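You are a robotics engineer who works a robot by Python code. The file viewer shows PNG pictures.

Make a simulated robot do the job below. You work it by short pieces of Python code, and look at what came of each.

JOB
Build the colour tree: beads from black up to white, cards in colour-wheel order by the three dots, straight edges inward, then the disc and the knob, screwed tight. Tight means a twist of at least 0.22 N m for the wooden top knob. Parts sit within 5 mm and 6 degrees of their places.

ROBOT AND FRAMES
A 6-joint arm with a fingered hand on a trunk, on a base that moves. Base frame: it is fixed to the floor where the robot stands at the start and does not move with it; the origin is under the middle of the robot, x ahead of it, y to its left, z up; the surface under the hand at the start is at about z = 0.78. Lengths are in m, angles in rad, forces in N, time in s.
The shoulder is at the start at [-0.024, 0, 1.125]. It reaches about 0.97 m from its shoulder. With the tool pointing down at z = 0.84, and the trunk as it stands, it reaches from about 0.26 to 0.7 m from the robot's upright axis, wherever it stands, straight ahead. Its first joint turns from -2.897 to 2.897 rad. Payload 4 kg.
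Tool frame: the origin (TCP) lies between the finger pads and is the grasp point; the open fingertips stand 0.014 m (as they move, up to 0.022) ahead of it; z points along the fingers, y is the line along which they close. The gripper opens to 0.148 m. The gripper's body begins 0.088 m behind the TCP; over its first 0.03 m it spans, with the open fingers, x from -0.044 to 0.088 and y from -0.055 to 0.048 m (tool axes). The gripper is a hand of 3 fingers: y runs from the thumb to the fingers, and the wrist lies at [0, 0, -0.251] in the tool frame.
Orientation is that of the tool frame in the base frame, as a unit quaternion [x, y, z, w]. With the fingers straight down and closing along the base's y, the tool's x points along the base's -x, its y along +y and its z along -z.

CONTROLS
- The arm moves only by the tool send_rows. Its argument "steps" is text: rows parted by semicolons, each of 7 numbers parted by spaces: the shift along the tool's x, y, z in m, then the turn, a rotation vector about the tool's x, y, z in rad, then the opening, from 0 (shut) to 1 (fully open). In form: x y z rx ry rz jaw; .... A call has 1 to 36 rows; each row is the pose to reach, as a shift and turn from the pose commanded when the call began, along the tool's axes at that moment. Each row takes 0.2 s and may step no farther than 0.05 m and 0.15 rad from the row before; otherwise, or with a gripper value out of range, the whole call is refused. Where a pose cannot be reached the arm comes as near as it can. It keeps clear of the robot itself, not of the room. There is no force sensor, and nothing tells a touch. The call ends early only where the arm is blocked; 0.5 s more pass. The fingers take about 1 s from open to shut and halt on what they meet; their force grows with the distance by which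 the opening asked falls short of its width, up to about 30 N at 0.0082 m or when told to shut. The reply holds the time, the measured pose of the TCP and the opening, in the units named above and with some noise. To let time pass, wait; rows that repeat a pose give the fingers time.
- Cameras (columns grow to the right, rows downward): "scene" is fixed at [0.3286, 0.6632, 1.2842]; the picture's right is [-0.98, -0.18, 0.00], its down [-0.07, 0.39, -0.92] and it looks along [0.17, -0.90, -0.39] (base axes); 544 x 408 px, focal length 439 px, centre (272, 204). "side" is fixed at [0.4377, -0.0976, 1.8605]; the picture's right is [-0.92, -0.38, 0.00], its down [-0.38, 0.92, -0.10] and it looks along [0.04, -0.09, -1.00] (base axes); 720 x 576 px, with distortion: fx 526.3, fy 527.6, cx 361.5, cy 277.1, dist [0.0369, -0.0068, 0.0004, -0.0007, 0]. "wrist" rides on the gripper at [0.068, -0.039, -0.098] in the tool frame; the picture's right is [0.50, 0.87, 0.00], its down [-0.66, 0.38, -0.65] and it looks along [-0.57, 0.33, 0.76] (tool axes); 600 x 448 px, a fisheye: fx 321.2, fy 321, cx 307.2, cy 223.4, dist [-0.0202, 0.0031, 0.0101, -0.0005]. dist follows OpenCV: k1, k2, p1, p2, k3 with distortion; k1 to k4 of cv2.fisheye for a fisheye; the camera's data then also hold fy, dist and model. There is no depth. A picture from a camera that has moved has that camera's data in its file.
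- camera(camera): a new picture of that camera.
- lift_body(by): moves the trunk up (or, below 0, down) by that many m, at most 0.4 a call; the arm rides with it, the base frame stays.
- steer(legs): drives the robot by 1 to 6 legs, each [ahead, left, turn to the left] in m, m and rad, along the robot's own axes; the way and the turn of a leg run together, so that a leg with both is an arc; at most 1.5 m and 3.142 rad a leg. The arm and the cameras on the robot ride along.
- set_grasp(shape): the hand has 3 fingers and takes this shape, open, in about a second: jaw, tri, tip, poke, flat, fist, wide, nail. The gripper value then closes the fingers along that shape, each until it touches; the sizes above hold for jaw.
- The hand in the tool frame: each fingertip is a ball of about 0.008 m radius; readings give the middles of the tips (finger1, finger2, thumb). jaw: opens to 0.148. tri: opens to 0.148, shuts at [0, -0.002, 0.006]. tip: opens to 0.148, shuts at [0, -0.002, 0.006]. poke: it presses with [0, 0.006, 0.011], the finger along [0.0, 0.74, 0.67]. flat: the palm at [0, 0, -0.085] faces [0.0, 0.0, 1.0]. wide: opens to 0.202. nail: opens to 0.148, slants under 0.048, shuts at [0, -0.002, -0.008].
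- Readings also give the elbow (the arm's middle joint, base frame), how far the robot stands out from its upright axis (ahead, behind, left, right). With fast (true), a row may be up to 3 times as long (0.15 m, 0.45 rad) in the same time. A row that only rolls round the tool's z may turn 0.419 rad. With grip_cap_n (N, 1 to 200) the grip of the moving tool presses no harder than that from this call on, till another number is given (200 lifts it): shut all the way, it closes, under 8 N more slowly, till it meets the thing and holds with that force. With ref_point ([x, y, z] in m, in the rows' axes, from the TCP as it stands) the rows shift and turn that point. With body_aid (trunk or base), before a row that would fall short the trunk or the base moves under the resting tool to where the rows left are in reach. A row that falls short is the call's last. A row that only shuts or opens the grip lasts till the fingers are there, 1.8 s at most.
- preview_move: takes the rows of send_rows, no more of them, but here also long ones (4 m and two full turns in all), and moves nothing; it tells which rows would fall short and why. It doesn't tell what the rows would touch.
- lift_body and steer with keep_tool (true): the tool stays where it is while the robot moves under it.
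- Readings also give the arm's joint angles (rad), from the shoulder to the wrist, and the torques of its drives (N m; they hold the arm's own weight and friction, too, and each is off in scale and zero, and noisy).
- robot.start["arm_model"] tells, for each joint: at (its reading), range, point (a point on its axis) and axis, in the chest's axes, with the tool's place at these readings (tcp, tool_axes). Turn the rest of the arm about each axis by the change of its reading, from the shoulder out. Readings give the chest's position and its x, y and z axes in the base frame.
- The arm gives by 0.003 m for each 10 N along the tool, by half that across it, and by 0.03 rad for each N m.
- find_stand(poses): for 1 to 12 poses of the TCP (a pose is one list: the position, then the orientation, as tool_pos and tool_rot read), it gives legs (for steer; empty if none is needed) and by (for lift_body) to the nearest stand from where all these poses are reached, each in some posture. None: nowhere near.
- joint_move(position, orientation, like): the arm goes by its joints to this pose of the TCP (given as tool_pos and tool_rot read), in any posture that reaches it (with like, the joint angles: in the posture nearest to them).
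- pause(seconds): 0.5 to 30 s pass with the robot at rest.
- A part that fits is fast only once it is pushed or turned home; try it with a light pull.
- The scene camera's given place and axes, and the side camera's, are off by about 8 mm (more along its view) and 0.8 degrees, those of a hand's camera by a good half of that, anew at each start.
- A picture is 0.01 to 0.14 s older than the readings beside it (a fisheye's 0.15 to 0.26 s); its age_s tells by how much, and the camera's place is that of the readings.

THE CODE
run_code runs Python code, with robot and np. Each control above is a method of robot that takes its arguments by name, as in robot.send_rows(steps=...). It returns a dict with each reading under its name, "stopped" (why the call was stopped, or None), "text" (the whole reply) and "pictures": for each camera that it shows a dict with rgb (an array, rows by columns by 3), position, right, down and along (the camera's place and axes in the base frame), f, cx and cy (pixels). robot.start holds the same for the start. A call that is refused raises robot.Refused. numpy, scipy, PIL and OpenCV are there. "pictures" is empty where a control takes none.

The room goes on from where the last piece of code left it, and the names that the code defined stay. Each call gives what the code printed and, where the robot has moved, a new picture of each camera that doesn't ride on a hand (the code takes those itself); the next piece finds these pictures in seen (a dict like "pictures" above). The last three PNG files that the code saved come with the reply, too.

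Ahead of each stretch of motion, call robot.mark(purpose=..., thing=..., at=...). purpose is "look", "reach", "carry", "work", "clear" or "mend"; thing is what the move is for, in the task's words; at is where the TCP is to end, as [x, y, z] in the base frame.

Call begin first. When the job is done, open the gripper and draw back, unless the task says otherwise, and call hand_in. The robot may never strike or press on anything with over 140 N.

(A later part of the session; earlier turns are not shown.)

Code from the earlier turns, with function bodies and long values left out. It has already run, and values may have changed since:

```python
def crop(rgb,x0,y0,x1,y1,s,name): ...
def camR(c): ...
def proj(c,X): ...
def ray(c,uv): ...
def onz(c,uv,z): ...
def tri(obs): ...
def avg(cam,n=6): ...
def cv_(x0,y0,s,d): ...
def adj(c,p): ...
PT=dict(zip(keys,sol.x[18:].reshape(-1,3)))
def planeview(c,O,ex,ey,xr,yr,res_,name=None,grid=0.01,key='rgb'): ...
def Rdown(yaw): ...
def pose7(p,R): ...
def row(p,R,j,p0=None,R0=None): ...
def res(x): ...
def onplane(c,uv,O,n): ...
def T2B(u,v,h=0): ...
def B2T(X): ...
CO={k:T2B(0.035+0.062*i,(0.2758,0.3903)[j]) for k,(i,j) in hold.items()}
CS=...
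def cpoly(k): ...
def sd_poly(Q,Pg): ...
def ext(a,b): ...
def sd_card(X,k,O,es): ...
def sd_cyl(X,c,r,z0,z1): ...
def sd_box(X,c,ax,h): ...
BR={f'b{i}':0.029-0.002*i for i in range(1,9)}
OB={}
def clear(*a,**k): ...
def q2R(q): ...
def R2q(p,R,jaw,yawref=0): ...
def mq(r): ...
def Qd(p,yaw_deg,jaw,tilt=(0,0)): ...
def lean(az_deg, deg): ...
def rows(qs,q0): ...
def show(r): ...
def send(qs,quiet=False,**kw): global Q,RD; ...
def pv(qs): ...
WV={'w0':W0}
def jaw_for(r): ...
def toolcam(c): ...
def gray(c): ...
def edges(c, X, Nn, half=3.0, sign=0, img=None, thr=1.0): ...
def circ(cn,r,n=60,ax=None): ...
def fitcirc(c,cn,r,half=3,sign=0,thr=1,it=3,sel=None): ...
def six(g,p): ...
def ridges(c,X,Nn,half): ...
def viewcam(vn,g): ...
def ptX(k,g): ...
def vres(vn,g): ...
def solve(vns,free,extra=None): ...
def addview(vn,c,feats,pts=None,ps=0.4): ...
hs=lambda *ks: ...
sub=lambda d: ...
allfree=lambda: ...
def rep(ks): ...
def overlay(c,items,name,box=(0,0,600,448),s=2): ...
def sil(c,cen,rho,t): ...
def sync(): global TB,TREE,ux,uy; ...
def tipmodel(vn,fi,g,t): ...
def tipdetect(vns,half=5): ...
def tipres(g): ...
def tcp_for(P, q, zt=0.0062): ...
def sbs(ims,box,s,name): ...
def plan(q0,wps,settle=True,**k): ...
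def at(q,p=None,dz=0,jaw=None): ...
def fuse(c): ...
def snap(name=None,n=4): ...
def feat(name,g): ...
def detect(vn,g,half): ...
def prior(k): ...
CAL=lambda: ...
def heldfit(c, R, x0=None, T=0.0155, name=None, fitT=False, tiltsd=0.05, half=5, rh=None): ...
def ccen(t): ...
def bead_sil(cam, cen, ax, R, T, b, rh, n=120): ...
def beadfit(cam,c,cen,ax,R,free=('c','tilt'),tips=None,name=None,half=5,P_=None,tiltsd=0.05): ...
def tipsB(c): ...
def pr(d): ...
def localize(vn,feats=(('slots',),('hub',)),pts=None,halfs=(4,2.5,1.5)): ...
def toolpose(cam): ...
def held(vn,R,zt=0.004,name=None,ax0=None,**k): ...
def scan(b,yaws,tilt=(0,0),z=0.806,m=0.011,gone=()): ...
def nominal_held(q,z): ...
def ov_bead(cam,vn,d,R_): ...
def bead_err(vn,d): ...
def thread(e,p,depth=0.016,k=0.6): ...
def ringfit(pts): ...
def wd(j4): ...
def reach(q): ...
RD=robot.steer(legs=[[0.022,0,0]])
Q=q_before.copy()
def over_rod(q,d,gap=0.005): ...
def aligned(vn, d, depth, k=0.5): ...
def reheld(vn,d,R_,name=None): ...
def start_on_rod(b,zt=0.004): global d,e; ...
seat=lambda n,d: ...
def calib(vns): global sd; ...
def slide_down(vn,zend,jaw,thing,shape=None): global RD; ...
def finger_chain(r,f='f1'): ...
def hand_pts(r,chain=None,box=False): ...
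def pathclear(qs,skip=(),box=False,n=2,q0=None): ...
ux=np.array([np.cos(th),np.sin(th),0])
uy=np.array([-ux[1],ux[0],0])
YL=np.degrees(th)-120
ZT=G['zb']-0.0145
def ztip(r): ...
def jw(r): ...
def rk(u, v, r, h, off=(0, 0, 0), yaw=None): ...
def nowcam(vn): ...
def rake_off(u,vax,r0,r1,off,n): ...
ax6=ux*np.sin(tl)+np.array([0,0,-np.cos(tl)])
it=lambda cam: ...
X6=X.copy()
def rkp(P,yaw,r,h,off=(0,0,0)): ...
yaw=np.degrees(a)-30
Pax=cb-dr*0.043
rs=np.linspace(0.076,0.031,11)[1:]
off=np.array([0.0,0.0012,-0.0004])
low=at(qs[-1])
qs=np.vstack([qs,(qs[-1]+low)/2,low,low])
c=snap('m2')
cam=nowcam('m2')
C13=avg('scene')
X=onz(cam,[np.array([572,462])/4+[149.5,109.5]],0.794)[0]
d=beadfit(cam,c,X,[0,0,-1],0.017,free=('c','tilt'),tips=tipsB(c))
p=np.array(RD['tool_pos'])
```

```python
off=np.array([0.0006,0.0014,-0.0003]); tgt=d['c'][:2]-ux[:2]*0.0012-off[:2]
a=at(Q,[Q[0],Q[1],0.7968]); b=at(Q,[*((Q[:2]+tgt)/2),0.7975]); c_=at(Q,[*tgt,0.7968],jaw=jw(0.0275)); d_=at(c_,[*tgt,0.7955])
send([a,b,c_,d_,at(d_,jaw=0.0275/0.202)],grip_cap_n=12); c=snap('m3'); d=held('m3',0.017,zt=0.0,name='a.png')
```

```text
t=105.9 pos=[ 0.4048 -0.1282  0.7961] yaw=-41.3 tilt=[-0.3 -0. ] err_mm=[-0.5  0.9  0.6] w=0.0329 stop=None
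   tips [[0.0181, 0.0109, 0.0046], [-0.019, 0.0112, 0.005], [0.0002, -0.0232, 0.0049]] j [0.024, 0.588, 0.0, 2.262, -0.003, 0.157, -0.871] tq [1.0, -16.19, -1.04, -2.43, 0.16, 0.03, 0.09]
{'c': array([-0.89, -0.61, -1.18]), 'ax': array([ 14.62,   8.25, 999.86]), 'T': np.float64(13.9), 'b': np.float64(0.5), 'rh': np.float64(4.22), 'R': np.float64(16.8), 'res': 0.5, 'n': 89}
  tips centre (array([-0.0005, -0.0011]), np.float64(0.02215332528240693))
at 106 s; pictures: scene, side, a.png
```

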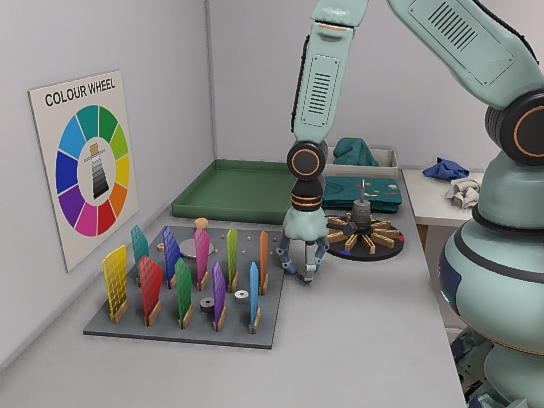

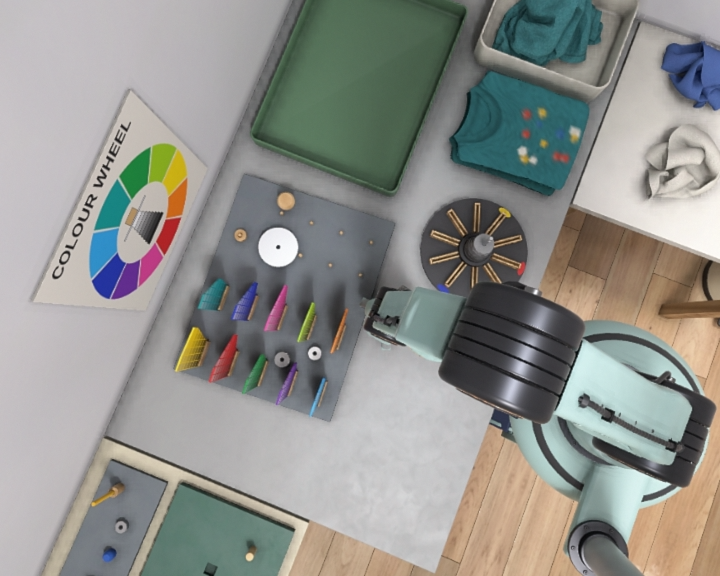

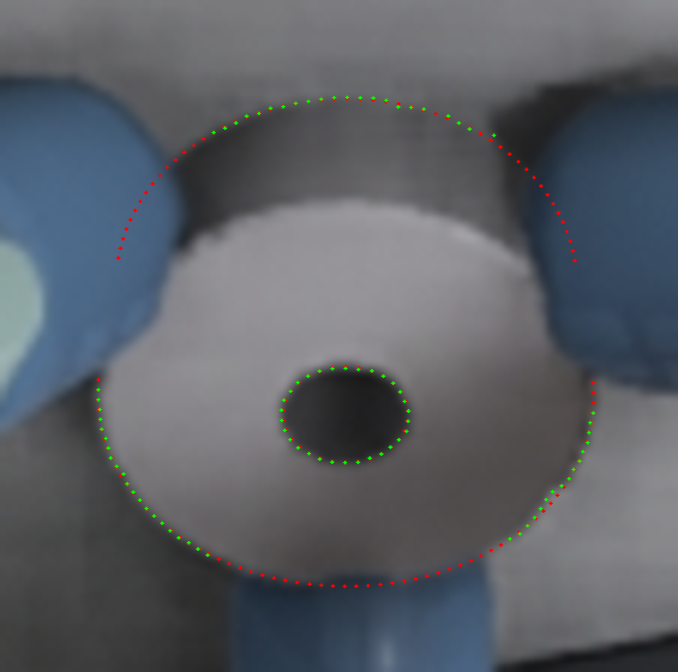

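```python
import inspect
print(OB.keys()); print(d)
a=robot.camera(camera='side')['pictures']['side']['rgb']; b=robot.camera(camera='scene')['pictures']['scene']['rgb']
from PIL import Image
Image.fromarray(a).save('a.png'); Image.fromarray(b).resize((1088,816)).save('b.png')
```

```text
dict_keys(['orange', 'h_orange', 'lime', 'h_lime', 'pink', 'h_pink', 'blue', 'h_blue', 'teal', 'h_teal', 'sky', 'h_sky', 'purple', 'h_purple', 'green', 'h_green', 'red', 'h_red', 'yellow', 'h_yellow', 'b7', 'b8', 'peg0', 'peg1', 'peg2', 'peg3', 'peg4', 'peg5', 'peg6', 'stand', 'disc', 'knob', 'wall', 'rod'])
{'c': array([-0.0009, -0.0006, -0.0012]), 'ax': array([0.0146, 0.0083, 0.9999]), 'T': np.float64(0.01390000850330125), 'b': np.float64(0.0004999982710171305), 'rh': np.float64(0.00422003708562921), 'R': np.float64(0.016799983700424976), 'res': 0.49719784236100717, 'n': 89}
at 106 s; pictures: a.png, b.png
```

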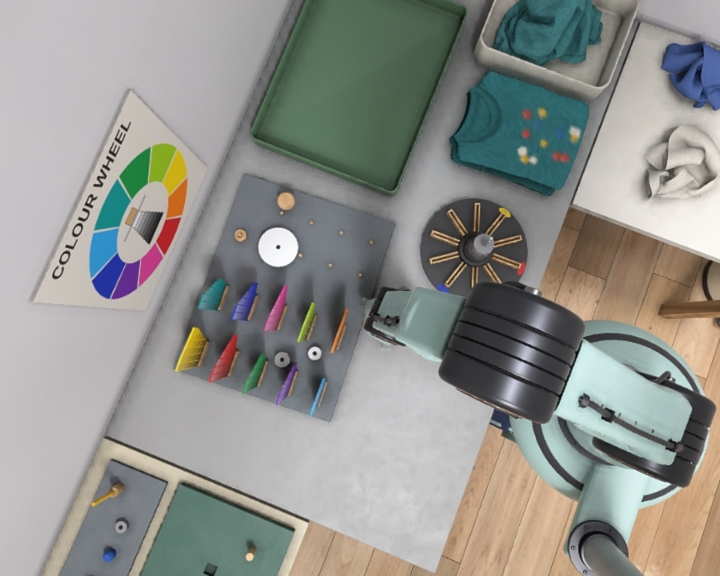

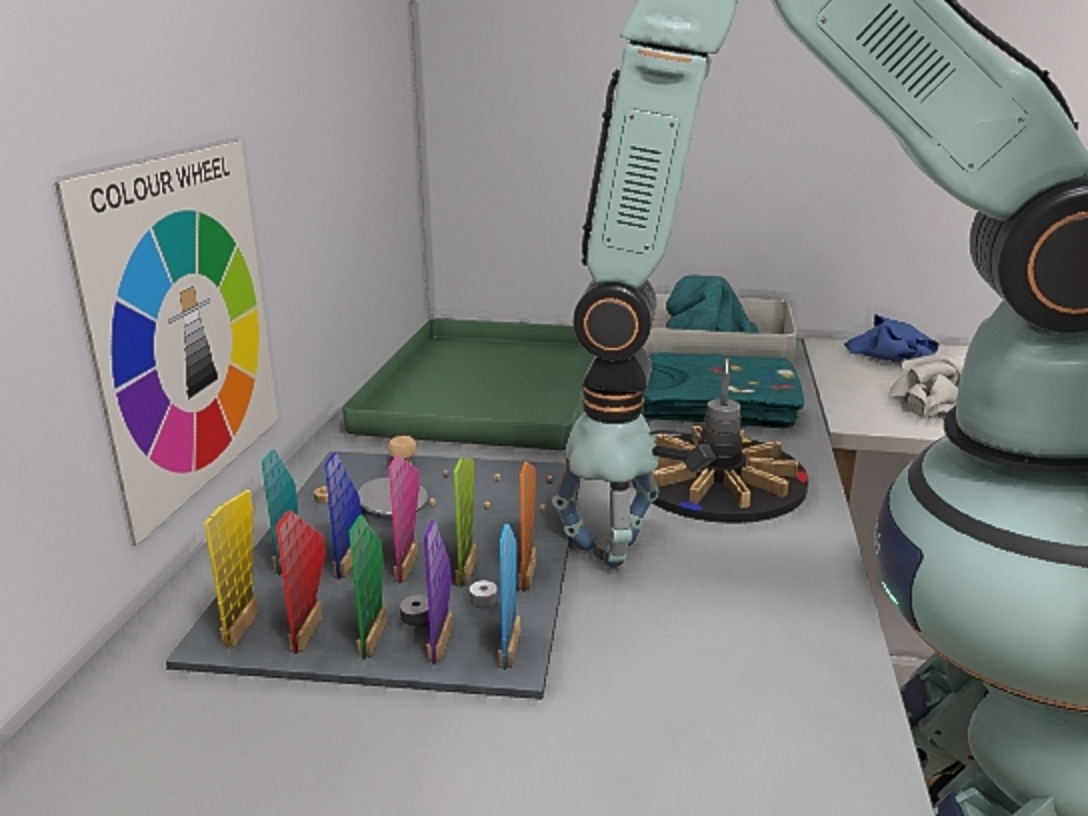

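```python
robot.mark(purpose='carry',thing='sixth bead',at=[0.293,-0.322,0.889])
q1=at(Q,dz=0.012); q2=at(Q,[Q[0]-0.008,Q[1]-0.006,Q[2]+0.028])
send(plan(Q,[q1,q2],v=0.08,blend=0.008))
snap('b6l'); d=reheld('b6l',d,BR['b6'],'a.png')
t=over_rod(Q,d); print(t,reach(t))
```

```text
t=106.9 pos=[ 0.3971 -0.1332  0.8241] yaw=-41.3 tilt=[-0.3 -0. ] err_mm=[-0.2  1.9  0.6] w=0.0328 stop=None
   tips [[0.0181, 0.0109, 0.0046], [-0.019, 0.0112, 0.005], [0.0002, -0.0232, 0.0049]] j [0.038, 0.503, 0.0, 2.302, 0.009, 0.202, -0.897] tq [-0.14, -15.5, -1.06, -3.5, 0.13, 0.18, 0.12]
{'c': array([-0.69, -0.81, -1.2 ]), 'ax': array([ -1.32,  12.54, 999.92]), 'T': np.float64(13.9), 'b': np.float64(0.5), 'rh': np.float64(4.22), 'R': np.float64(16.8), 'res': 0.52, 'n': 91}
[ 0.292  -0.3228  0.9555 -0.7176  0.      0.      0.1361] 0.336317225961129
at 107 s; pictures: scene, side, a.png
```

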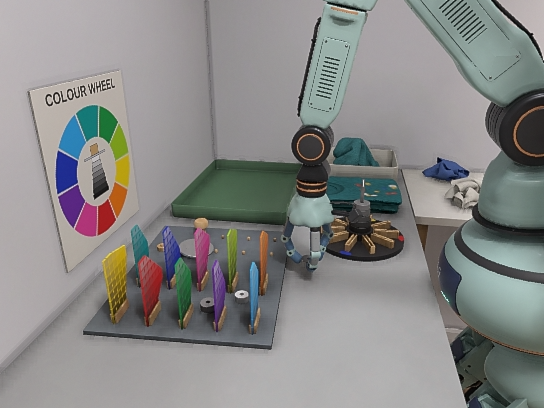

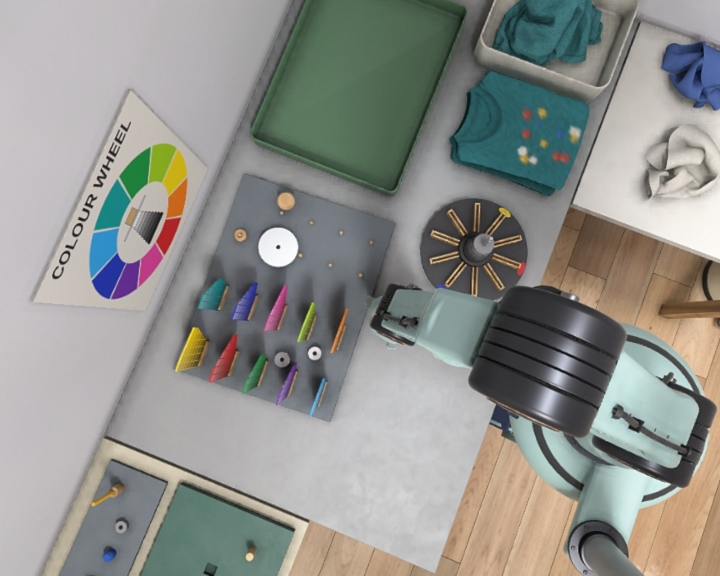

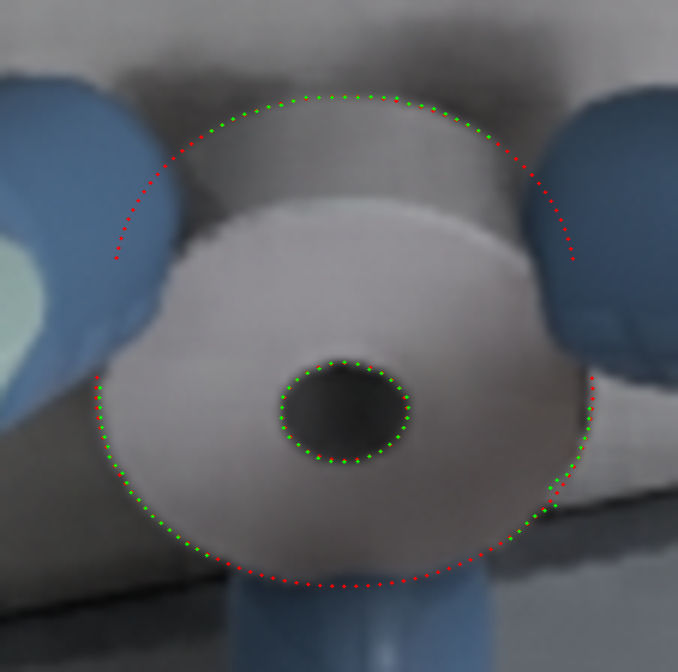

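```python
t=over_rod(Q,d)
w1=at(Q,[0.325,-0.255,0.962]); w2=at(t,dz=0.012)
qs=plan(Q,[w1,w2,t],vs=[0.17,0.12,0.05],blend=[0.04,0.01])
print(pathclear(qs[:-4],skip=()),pv(qs))
print([y for y in [(k,np.degrees(WV[k]['Q'][3]).round(0)) for k in WV if k.endswith('u')]])
send(qs)
snap('b6u'); localize('b6u'); d=held('b6u',BR['b6'],zt=-0.001,name='a.png'); e,ax,p,R=bead_err('b6u',d)
Image.fromarray(WV['b6u']['rgb']).resize((1200,896)).save('b.png')
```

```text
[(18.5, 'rod', 'th'), (32.6, 'orange', 'f2'), (66.9, 'h_orange', 'f2'), (68.8, 'peg1', 'f2')] every row is in reach
[('b1u', np.float64(-43.0)), ('b2u', np.float64(-117.0)), ('b3u', np.float64(-115.0)), ('b4u', np.float64(-116.0)), ('b5u', np.float64(-66.0)), ('b6u', np.float64(-116.0))]
t=109.5 pos=[ 0.2933 -0.321   0.9548] yaw=-41.3 tilt=[-0.3 -0. ] err_mm=[ 1.3  1.8 -0.7] w=0.0328 stop=None
   tips [[0.0172, 0.0109, 0.0047], [-0.019, 0.0112, 0.005], [0.0002, -0.0232, 0.0049]] j [0.696, 0.112, 0.0, 2.395, 0.164, 0.536, -1.684] tq [1.31, -11.1, -1.24, -5.24, 0.1, 0.05, 0.12]
loc b6u 185 0.19 [-0.6  -0.12 -0.02  0.35  0.79 -0.73]
{'c': array([-1.01, -0.75, -1.  ]), 'ax': array([ 21.74,   1.38, 999.76]), 'T': np.float64(13.9), 'b': np.float64(0.5), 'rh': np.float64(4.22), 'R': np.float64(16.8), 'res': 0.51, 'n': 86}
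  tips centre (array([-0.001 , -0.0013]), np.float64(0.02192000755201085))
rod-bottom mm [ 0.56 -0.46 -3.48] bead tilt deg [-0.86  0.68] tool [ 0.2921 -0.321   0.9542] tool-cmd [ 0.1   1.78 -1.33]
at 110 s; pictures: scene, side, a.png, b.png
```

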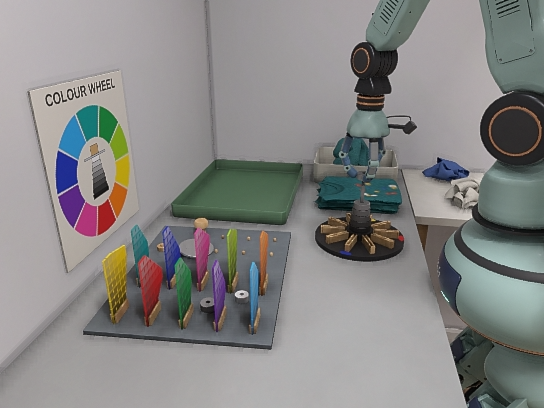

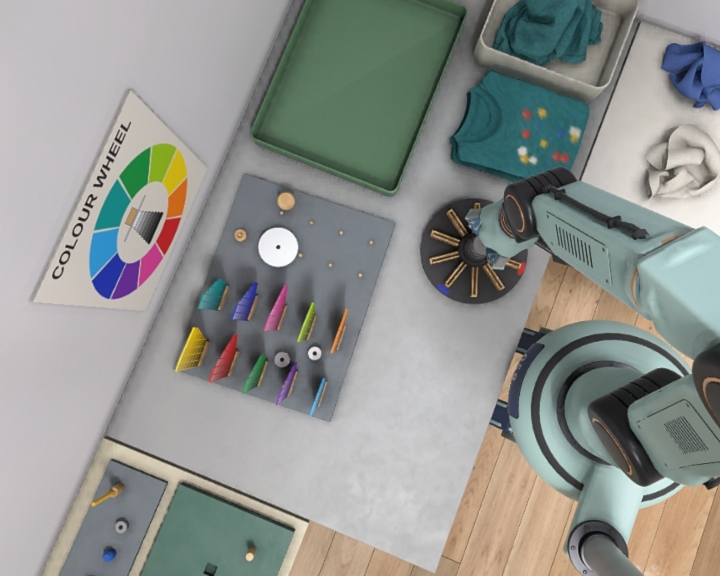

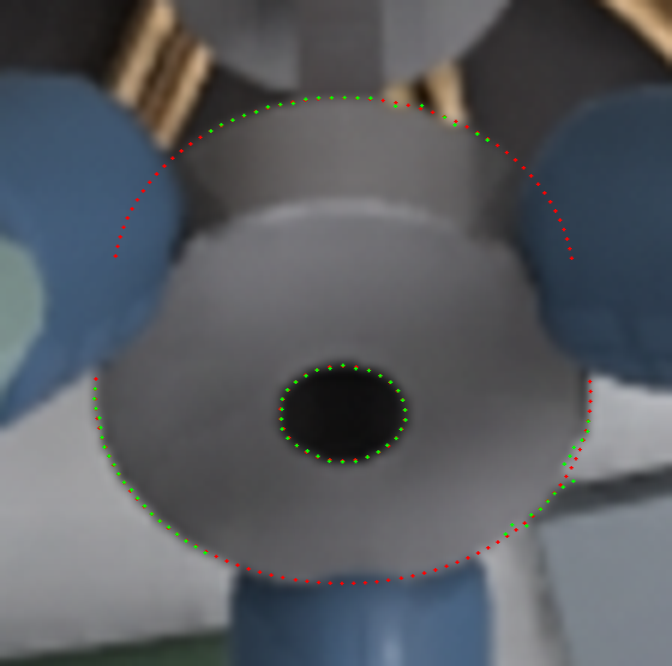

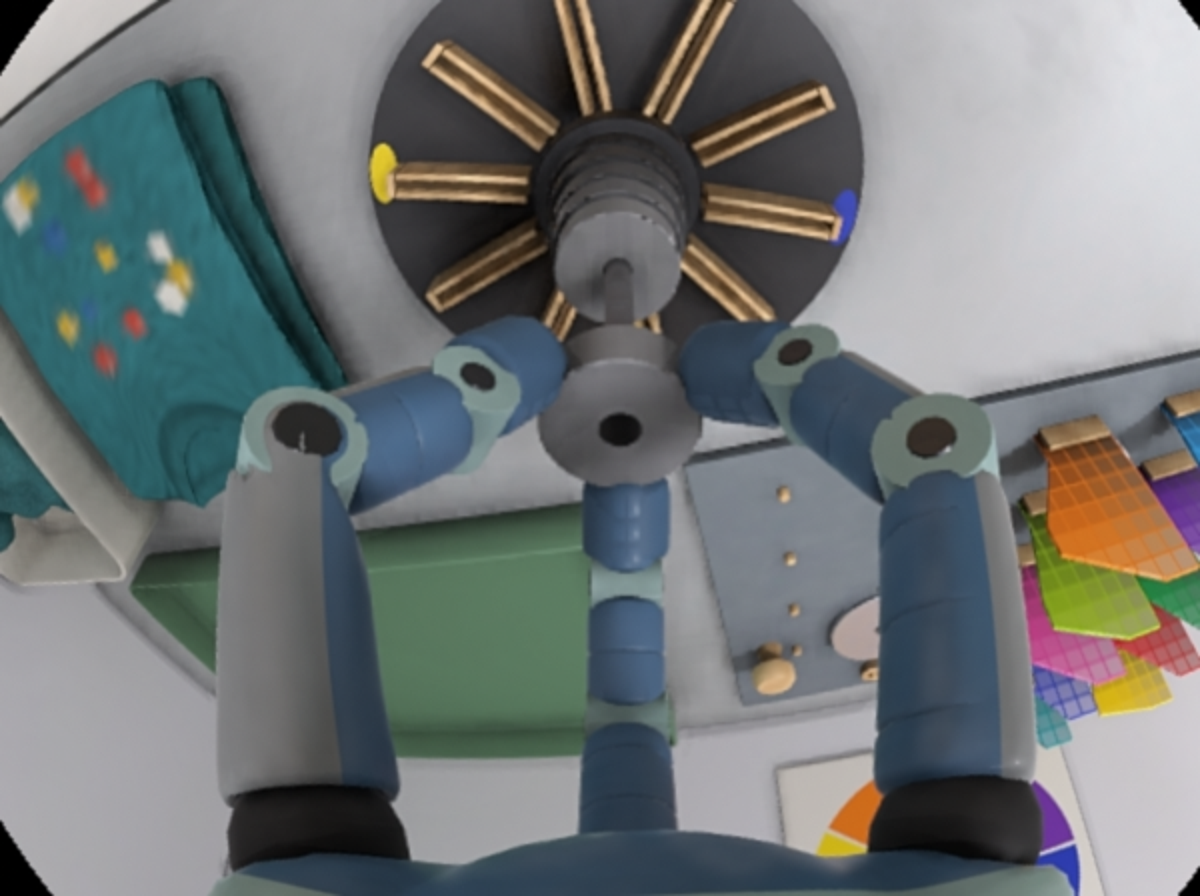

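```python
d['ax']=np.array([0.012,0.007,1.]); d['ax']/=np.linalg.norm(d['ax']); d['c']=np.array([-0.00088,-0.00073,-0.0011])
t=aligned('b6u',d,0.009)
send(plan(Q,[at(t,dz=0.0115),t],vs=[0.02,0.025],blend=0.002)); snap('b6v'); localize('b6v'); d=reheld('b6v',d,BR['b6'],'b.png'); e,ax,p,R=bead_err('b6v',d)
```

```text
t=111.0 pos=[ 0.2919 -0.3218  0.941 ] yaw=-41.4 tilt=[-0.6 -0.3] err_mm=[-0.3  1.1 -1.3] w=0.0328 stop=None
   tips [[0.0172, 0.0093, 0.005], [-0.019, 0.0112, 0.005], [0.0002, -0.0232, 0.0049]] j [0.688, 0.14, 0.0, 2.41, 0.166, 0.485, -1.679] tq [1.24, -11.96, -0.92, -4.9, 0.12, 0.16, 0.08]
loc b6v 174 0.18 [-0.2   0.23  0.39  0.38 -0.15  0.49]
{'c': array([-1.5 , -0.88, -0.6 ]), 'ax': array([ 18.7 ,   9.72, 999.78]), 'T': np.float64(13.9), 'b': np.float64(0.5), 'rh': np.float64(4.22), 'R': np.float64(16.8), 'res': 0.55, 'n': 87}
rod-bottom mm [0.63 0.3  9.46] bead tilt deg [-0.22  0.51] tool [ 0.2916 -0.3213  0.9416] tool-cmd [-0.6   1.59 -0.63]
at 111 s; pictures: scene, side, b.png
```

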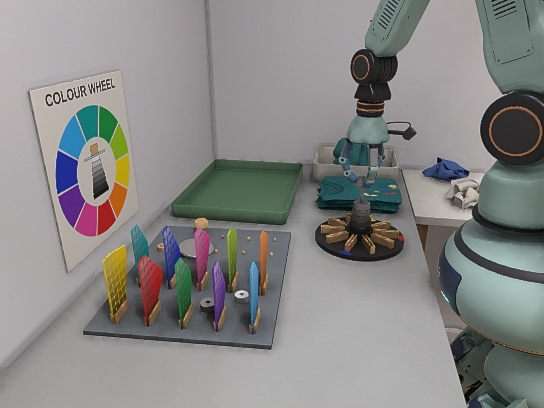

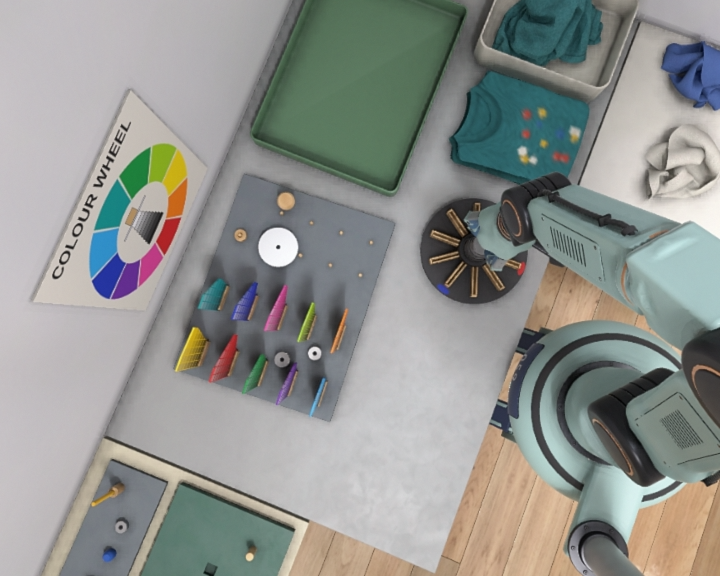

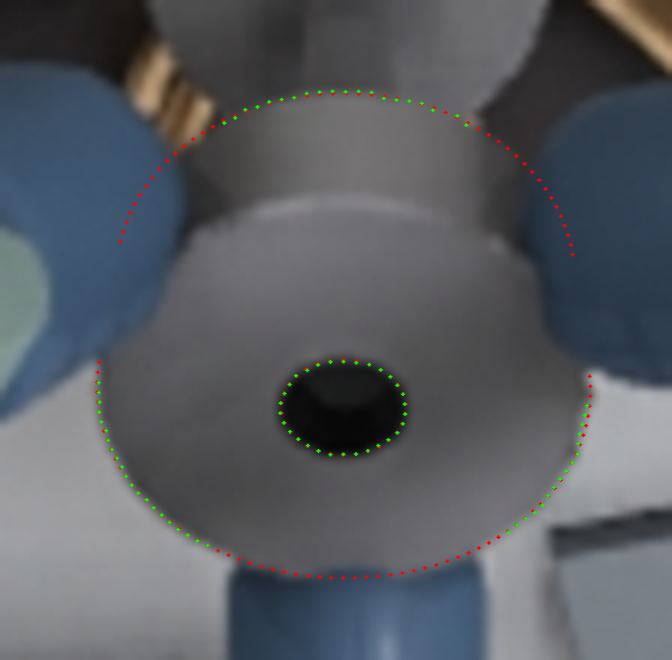

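```python
print(seat(6,d))
slide_down('b6v',seat(6,d),0.058/0.202,'sixth bead')
show(RD); snap('b6w'); Image.fromarray(WV['b6w']['rgb']).resize((1200,896)).save('b.png')
```

```text
0.8941895421621633
z err at step 0.4 [1.68, -11.58, -0.68, -4.8, 0.17, 0.1, 0.05]
t=113.5 pos=[ 0.2924 -0.3209  0.8947] yaw=-41.4 tilt=[-0.6 -0.2] err_mm=[0.  1.5 0.5] w=0.0325 stop=None
   tips [[0.0182, 0.0096, 0.0055], [-0.0183, 0.0102, 0.0054], [0.0002, -0.0232, 0.0049]] j [0.674, 0.274, 0.0, 2.429, 0.23, 0.333, -1.738] tq [1.05, -12.24, -0.56, -3.33, 0.17, 0.05, 0.04]
t=114.7 pos=[ 0.2925 -0.3194  0.8929] yaw=-41.4 tilt=[-0.6 -0.3] err_mm=[ 0.1  3.  -1.3] w=0.0571 stop=None
   tips [[0.0319, 0.0182, 0.0065], [-0.0321, 0.0192, 0.0054], [0.0, -0.037, 0.0057]] j [0.674, 0.276, 0.0, 2.431, 0.234, 0.33, -1.74] tq [1.25, -13.04, -1.08, -3.89, 0.17, 0.08, 0.09]
at 115 s; pictures: scene, side, b.png
```

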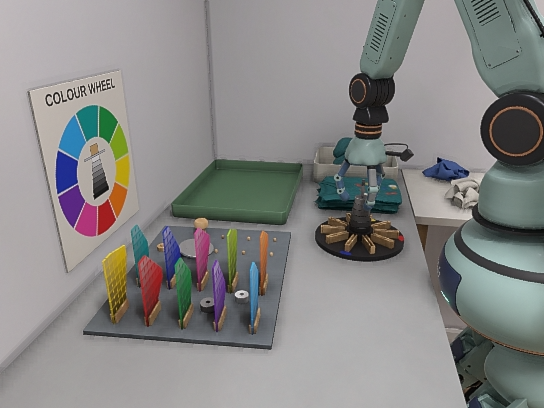

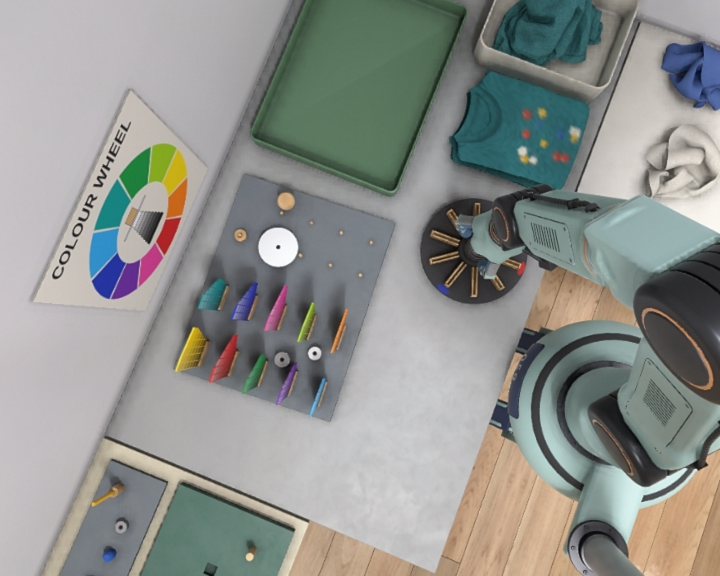

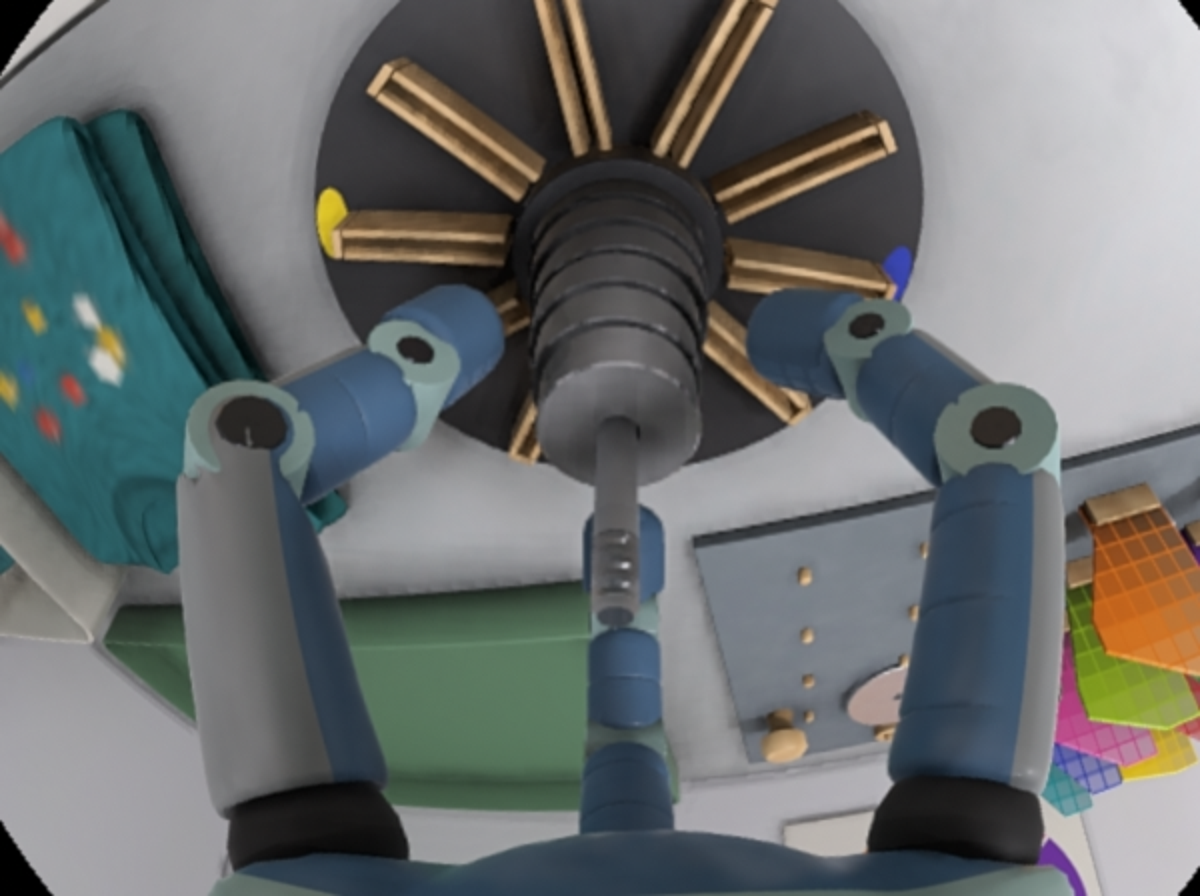

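```python
print(B2T(PT['b7']),B2T(PT['b8']),YL,ZT,{k:(B2T(CO[k]),CS[k]) for k in CO})
u7,v7=B2T(PT['b7'])[:2]
for v in (0.436,0.44,0.444,0.45):
    q=rk(u7,v,0.11,0.012); print(v,clear(q[:3],q2R(q),0.11,skip=['b7']),reach(q))
```

```text
[0.1283 0.33   0.0154] [0.0707 0.2991 0.0154] -116.1167392038116 0.7879086996401441 {'orange': (array([0.0354, 0.2771, 0.    ]), (84, 76, 96)), 'lime': (array([0.0977, 0.277 , 0.    ]), (75, 88, 107)), 'pink': (array([0.16 , 0.277, 0.   ]), (91, 62, 83)), 'blue': (array([0.2223, 0.2769, 0.    ]), (80, 32, 50)), 'teal': (array([0.2846, 0.2769, 0.    ]), (62, 50, 70)), 'sky': (array([0.0355, 0.3921, 0.    ]), (66, 74, 93)), 'purple': (array([0.0978, 0.3921, 0.    ]), (72, 38, 58)), 'green': (array([0.1601, 0.392 , 0.    ]), (65, 55, 76)), 'red': (array([0.2224, 0.392 , 0.    ]), (91, 46, 67)), 'yellow': (array([0.2846, 0.3919, 0.    ]), (81, 110, 117))}
0.436 [(3.9, 'purple', 'palm'), (4.4, 'green', 'palm'), (17.9, 'h_purple', 'f2')] 0.5828244235838846
0.44 [(7.1, 'purple', 'palm'), (8.0, 'green', 'palm'), (16.5, 'h_purple', 'f2')] 0.5842783684804495
0.444 [(10.5, 'purple', 'palm'), (11.1, 'green', 'palm'), (15.3, 'h_purple', 'f2')] 0.5857560200479925
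0.45 [(14.6, 'h_purple', 'f2'), (15.8, 'h_green', 'f2'), (15.9, 'purple', 'palm')] 0.5880165556724545
at 115 s; pictures: none, as the robot has not moved
```

```python
up=at(Q,dz=0.972-Q[2]); 
hv=rk(u7,0.443,0.11,0.024,off=(0.001,0.001,-0.002))
hi=rk(u7,0.452,0.11,0.0); hi[2]=0.962
mid=rk(u7,0.449,0.11,0.06)
qs=plan(Q,[up,hi,mid,hv],vs=[0.16,0.22,0.15,0.08],blend=[0.022,0.035,0.02])
print(len(qs),pathclear(qs),pv(qs))
k=int(np.argmax(qs[:,2]>0.96))+1; print(k,qs[:k+1].round(3))
```

```text
23 [(8.3, 'purple', 'palm'), (10.2, 'green', 'palm'), (17.8, 'rod', 'th'), (38.3, 'sky', 'f1')] every row is in reach
3 [[ 0.292 -0.322  0.904 -0.718 -0.01  -0.004  0.287]
 [ 0.292 -0.322  0.93  -0.718 -0.01  -0.004  0.287]
 [ 0.293 -0.321  0.961 -0.722 -0.01  -0.004  0.29 ]
 [ 0.311 -0.29   0.971 -0.808 -0.009 -0.004  0.336]]
at 115 s; pictures: scene, side
```

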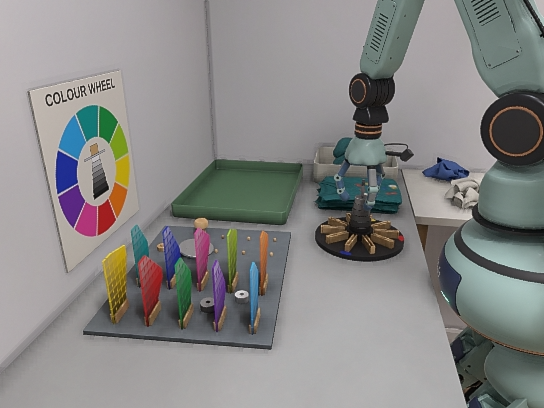

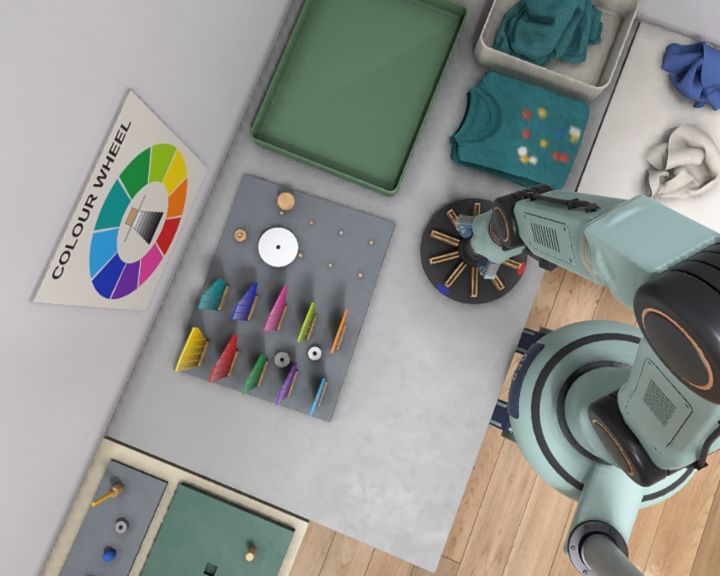

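```python
send(qs[:3],quiet=True) if False else None
robot.mark(purpose='reach',thing='seventh bead',at=hv[:3].round(3).tolist())
send(qs)
snap('b7a'); Image.fromarray(WV['b7a']['rgb']).resize((1200,896)).save('b.png'); print([B2T(t) for t in tipsB(WV['b7a'])])
```

```text
t=119.6 pos=[0.5592 0.135  0.811 ] yaw=-116.2 tilt=[-0.1  0.2] err_mm=[-0.1  0.4 -1.3] w=0.2018 stop=None
   tips [[0.0959, 0.0552, -0.0122], [-0.0951, 0.0547, -0.0121], [0.0003, -0.1093, -0.0141]] j [-0.45, 0.859, 0.0, 1.47, -0.091, 0.702, 0.974] tq [-1.34, -22.98, -0.83, -6.16, 0.17, 0.09, 0.12]
[array([0.2231, 0.4978, 0.0357]), array([0.1268, 0.3328, 0.0363]), array([0.0329, 0.4977, 0.0383])]
at 120 s; pictures: scene, side, b.png
```

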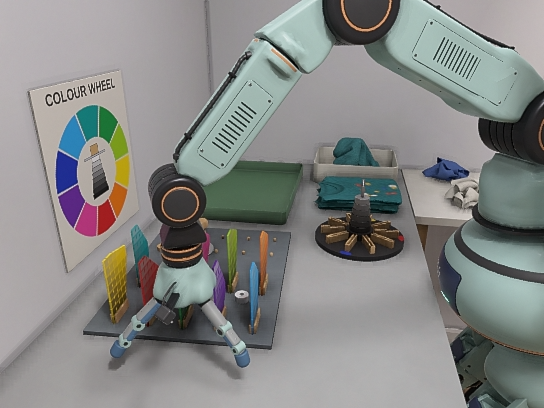

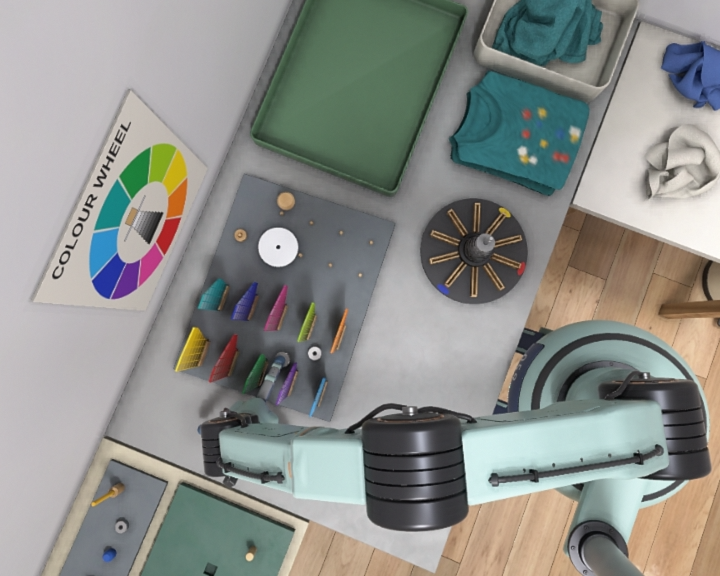

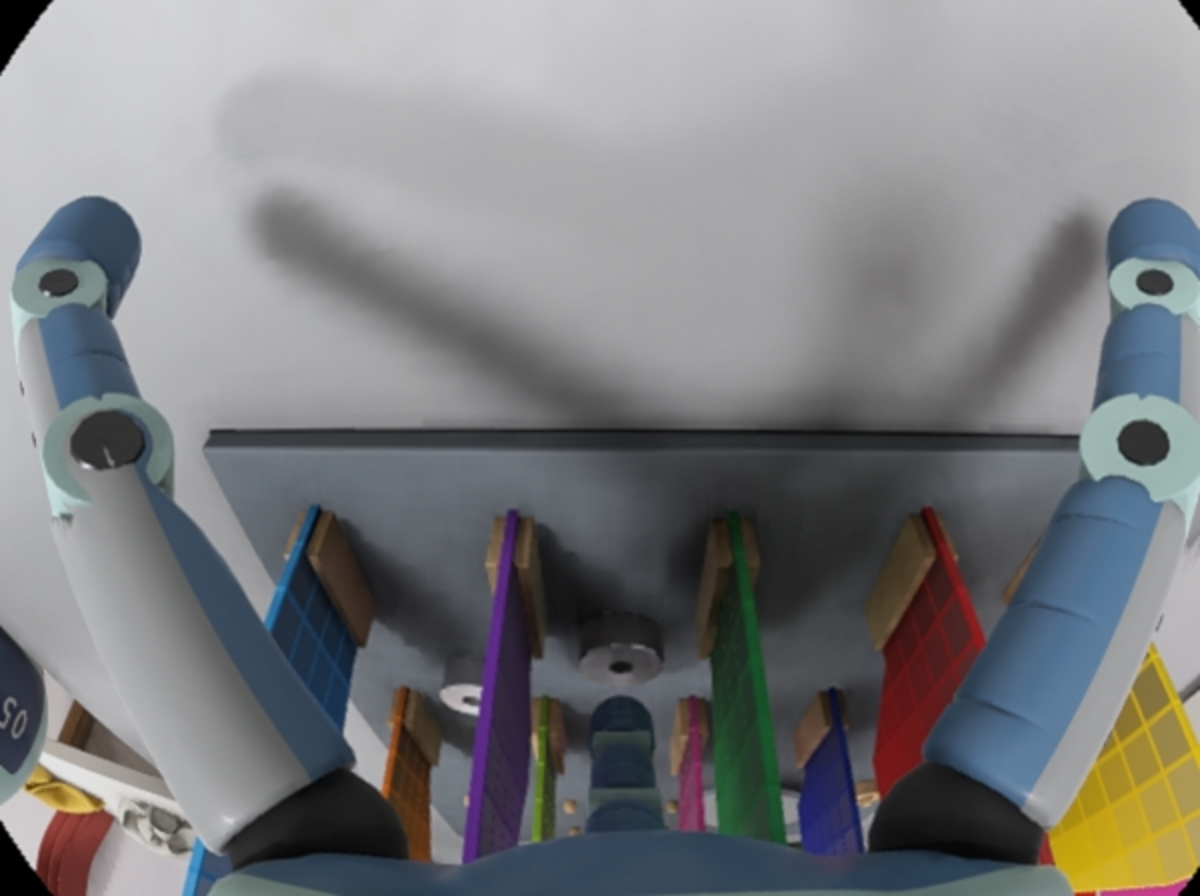

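```python
c=WV['b7a']; cam=nowcam('b7a')
crop(c['rgb'],280,295,340,365,14,'a.png')
X=onz(cam,[[310.2,333.2]],ZT+0.014)[0]; print(B2T(X))
dd=beadfit(cam,c,X,np.array([0,0,-1.]),BR['b7'],free=('c',),name='b.png',half=3); pr(dd); print(B2T(dd['c']))
p,R=toolpose(cam); tp=p+R@np.array([-0.0951,0.0547,-0.0121]); print('tip',B2T(tp),proj(cam,tp), 'hole-tip',B2T(dd['c'])-B2T(tp))
```

```text
[0.1282 0.3281 0.0149]
{'c': array([567.68,  22.4 , 802.76]), 'ax': array([    0.,     0., -1000.]), 'T': np.float64(13.9), 'b': np.float64(0.5), 'rh': np.float64(4.22), 'R': np.float64(14.8), 'res': 0.94, 'n': 148}
[0.128  0.3296 0.0157]
tip [0.1277 0.3331 0.0359] [[309.627 357.177]] hole-tip [ 0.0004 -0.0035 -0.0202]
at 120 s; pictures: a.png, b.png
```

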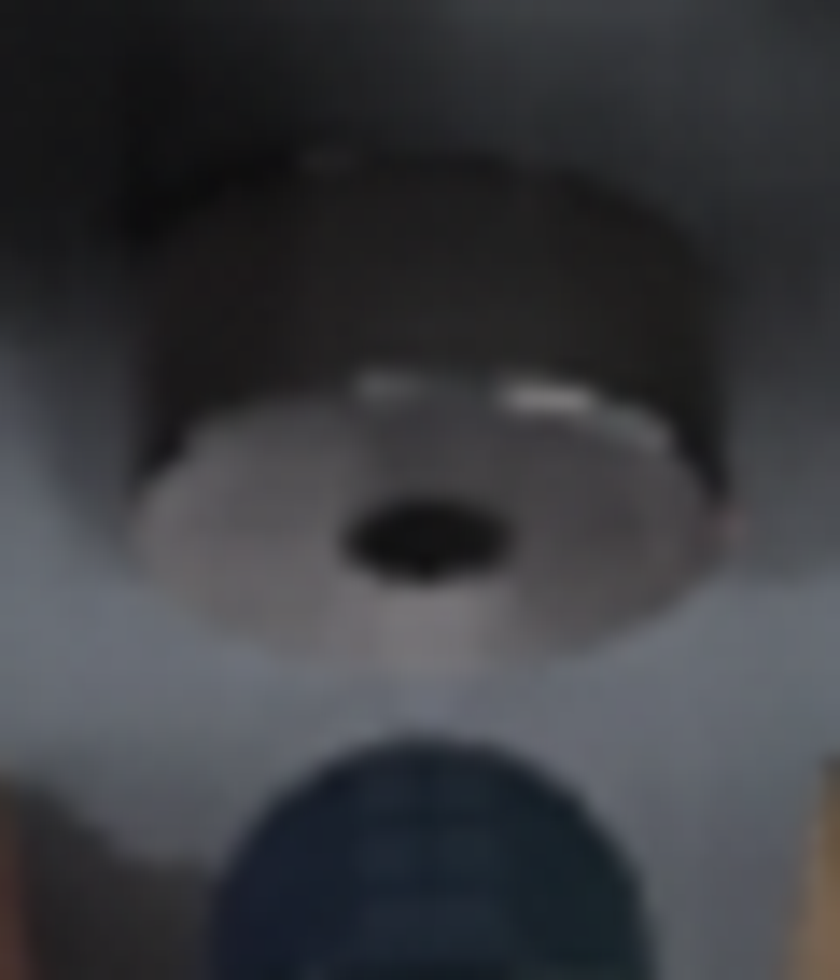

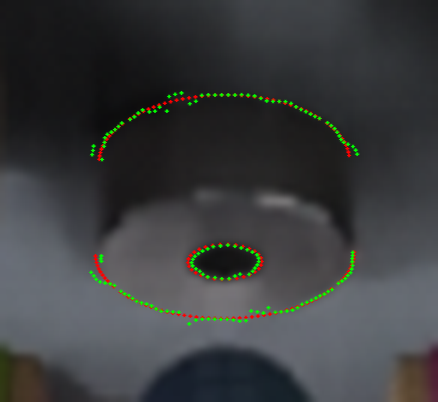

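```python
t=at(Q,Q[:3]+ux*0.0003-uy*0.0030+np.array([0,0,-0.0128]))
print(clear(t[:3],q2R(t),0.11,skip=['b7']))
send(plan(Q,[at(t,dz=0.006),t],vs=[0.03,0.02],blend=0.002))
snap('b7b'); crop(WV['b7b']['rgb'],270,290,350,380,10,'a.png'); print([B2T(t) for t in tipsB(WV['b7b'])])
```

```text
[(5.9, 'purple', 'palm'), (7.5, 'green', 'palm'), (16.5, 'h_purple', 'f2')]
t=120.6 pos=[0.5616 0.1342 0.7992] yaw=-116.2 tilt=[-0.1  0.2] err_mm=[ 1.8  2.6 -0.3] w=0.2018 stop=None
   tips [[0.0959, 0.0552, -0.0122], [-0.0951, 0.0547, -0.0121], [0.0003, -0.1093, -0.0141]] j [-0.445, 0.881, 0.0, 1.463, -0.093, 0.682, 0.97] tq [-0.88, -22.55, -0.81, -6.22, 0.17, 0.02, 0.06]
[array([0.2255, 0.4968, 0.0239]), array([0.1292, 0.3319, 0.0245]), array([0.0352, 0.4967, 0.0265])]
at 121 s; pictures: scene, side, a.png
```

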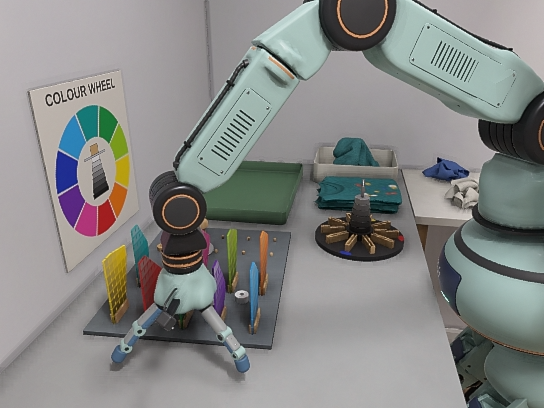

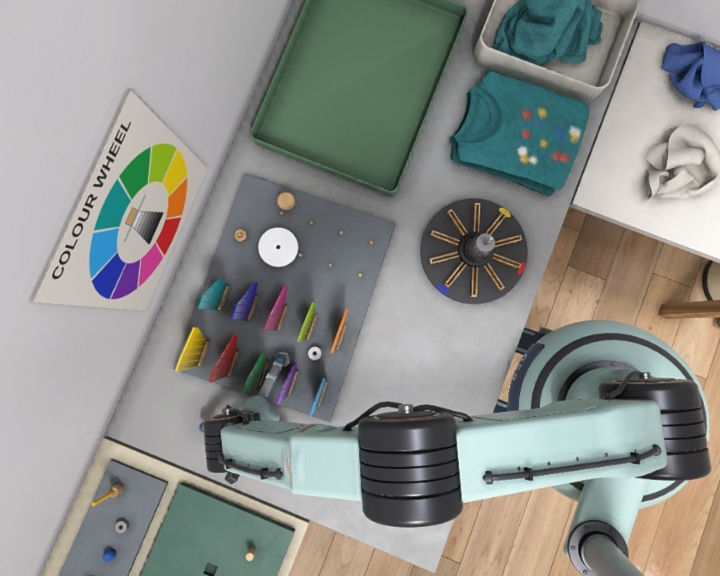

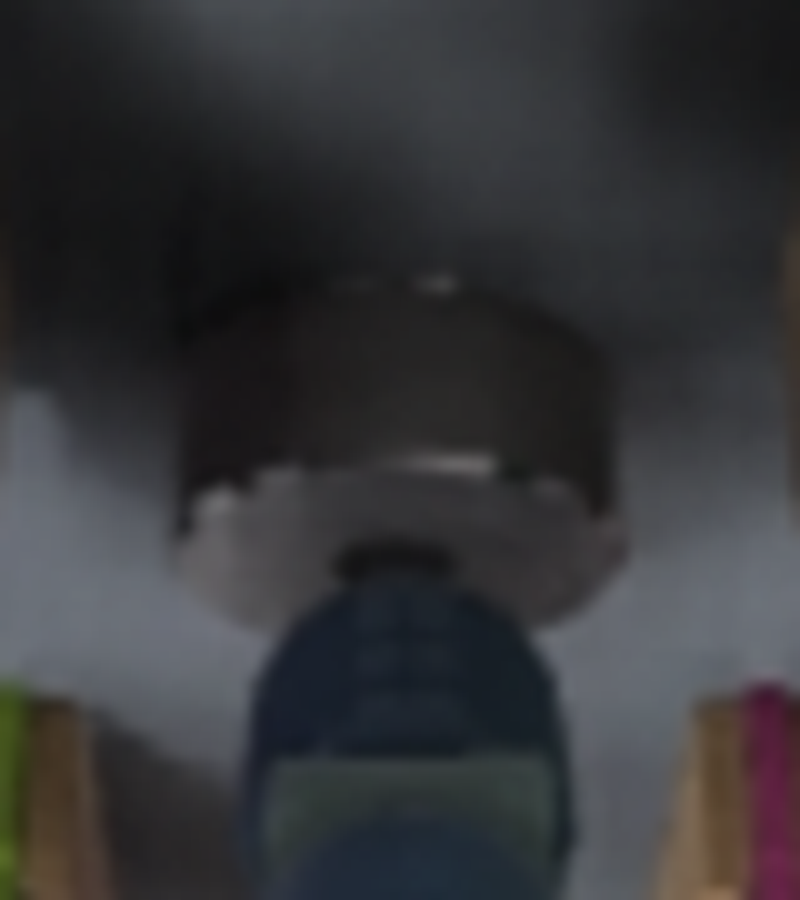

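```python
t=at(Q,Q[:3]-ux*0.0007-uy*0.0008+np.array([0,0,-0.0027]))
send(plan(Q,[t],v=0.012))
snap('b7c'); crop(WV['b7c']['rgb'],270,290,350,380,10,'a.png'); print([B2T(t) for t in tipsB(WV['b7c'])])
```

```text
t=121.3 pos=[0.5612 0.1318 0.7954] yaw=-116.2 tilt=[-0.4  0.2] err_mm=[ 2.1  1.1 -1.4] w=0.2019 stop=None
   tips [[0.0959, 0.0552, -0.0122], [-0.0951, 0.0547, -0.0121], [0.0003, -0.1093, -0.0141]] j [-0.445, 0.885, 0.0, 1.466, -0.098, 0.679, 0.976] tq [-0.62, -20.94, -0.66, -5.79, 0.16, 0.13, 0.18]
[array([0.2249, 0.4945, 0.0199]), array([0.1286, 0.3296, 0.0212]), array([0.0346, 0.4944, 0.0225])]
at 121 s; pictures: scene, side, a.png
```

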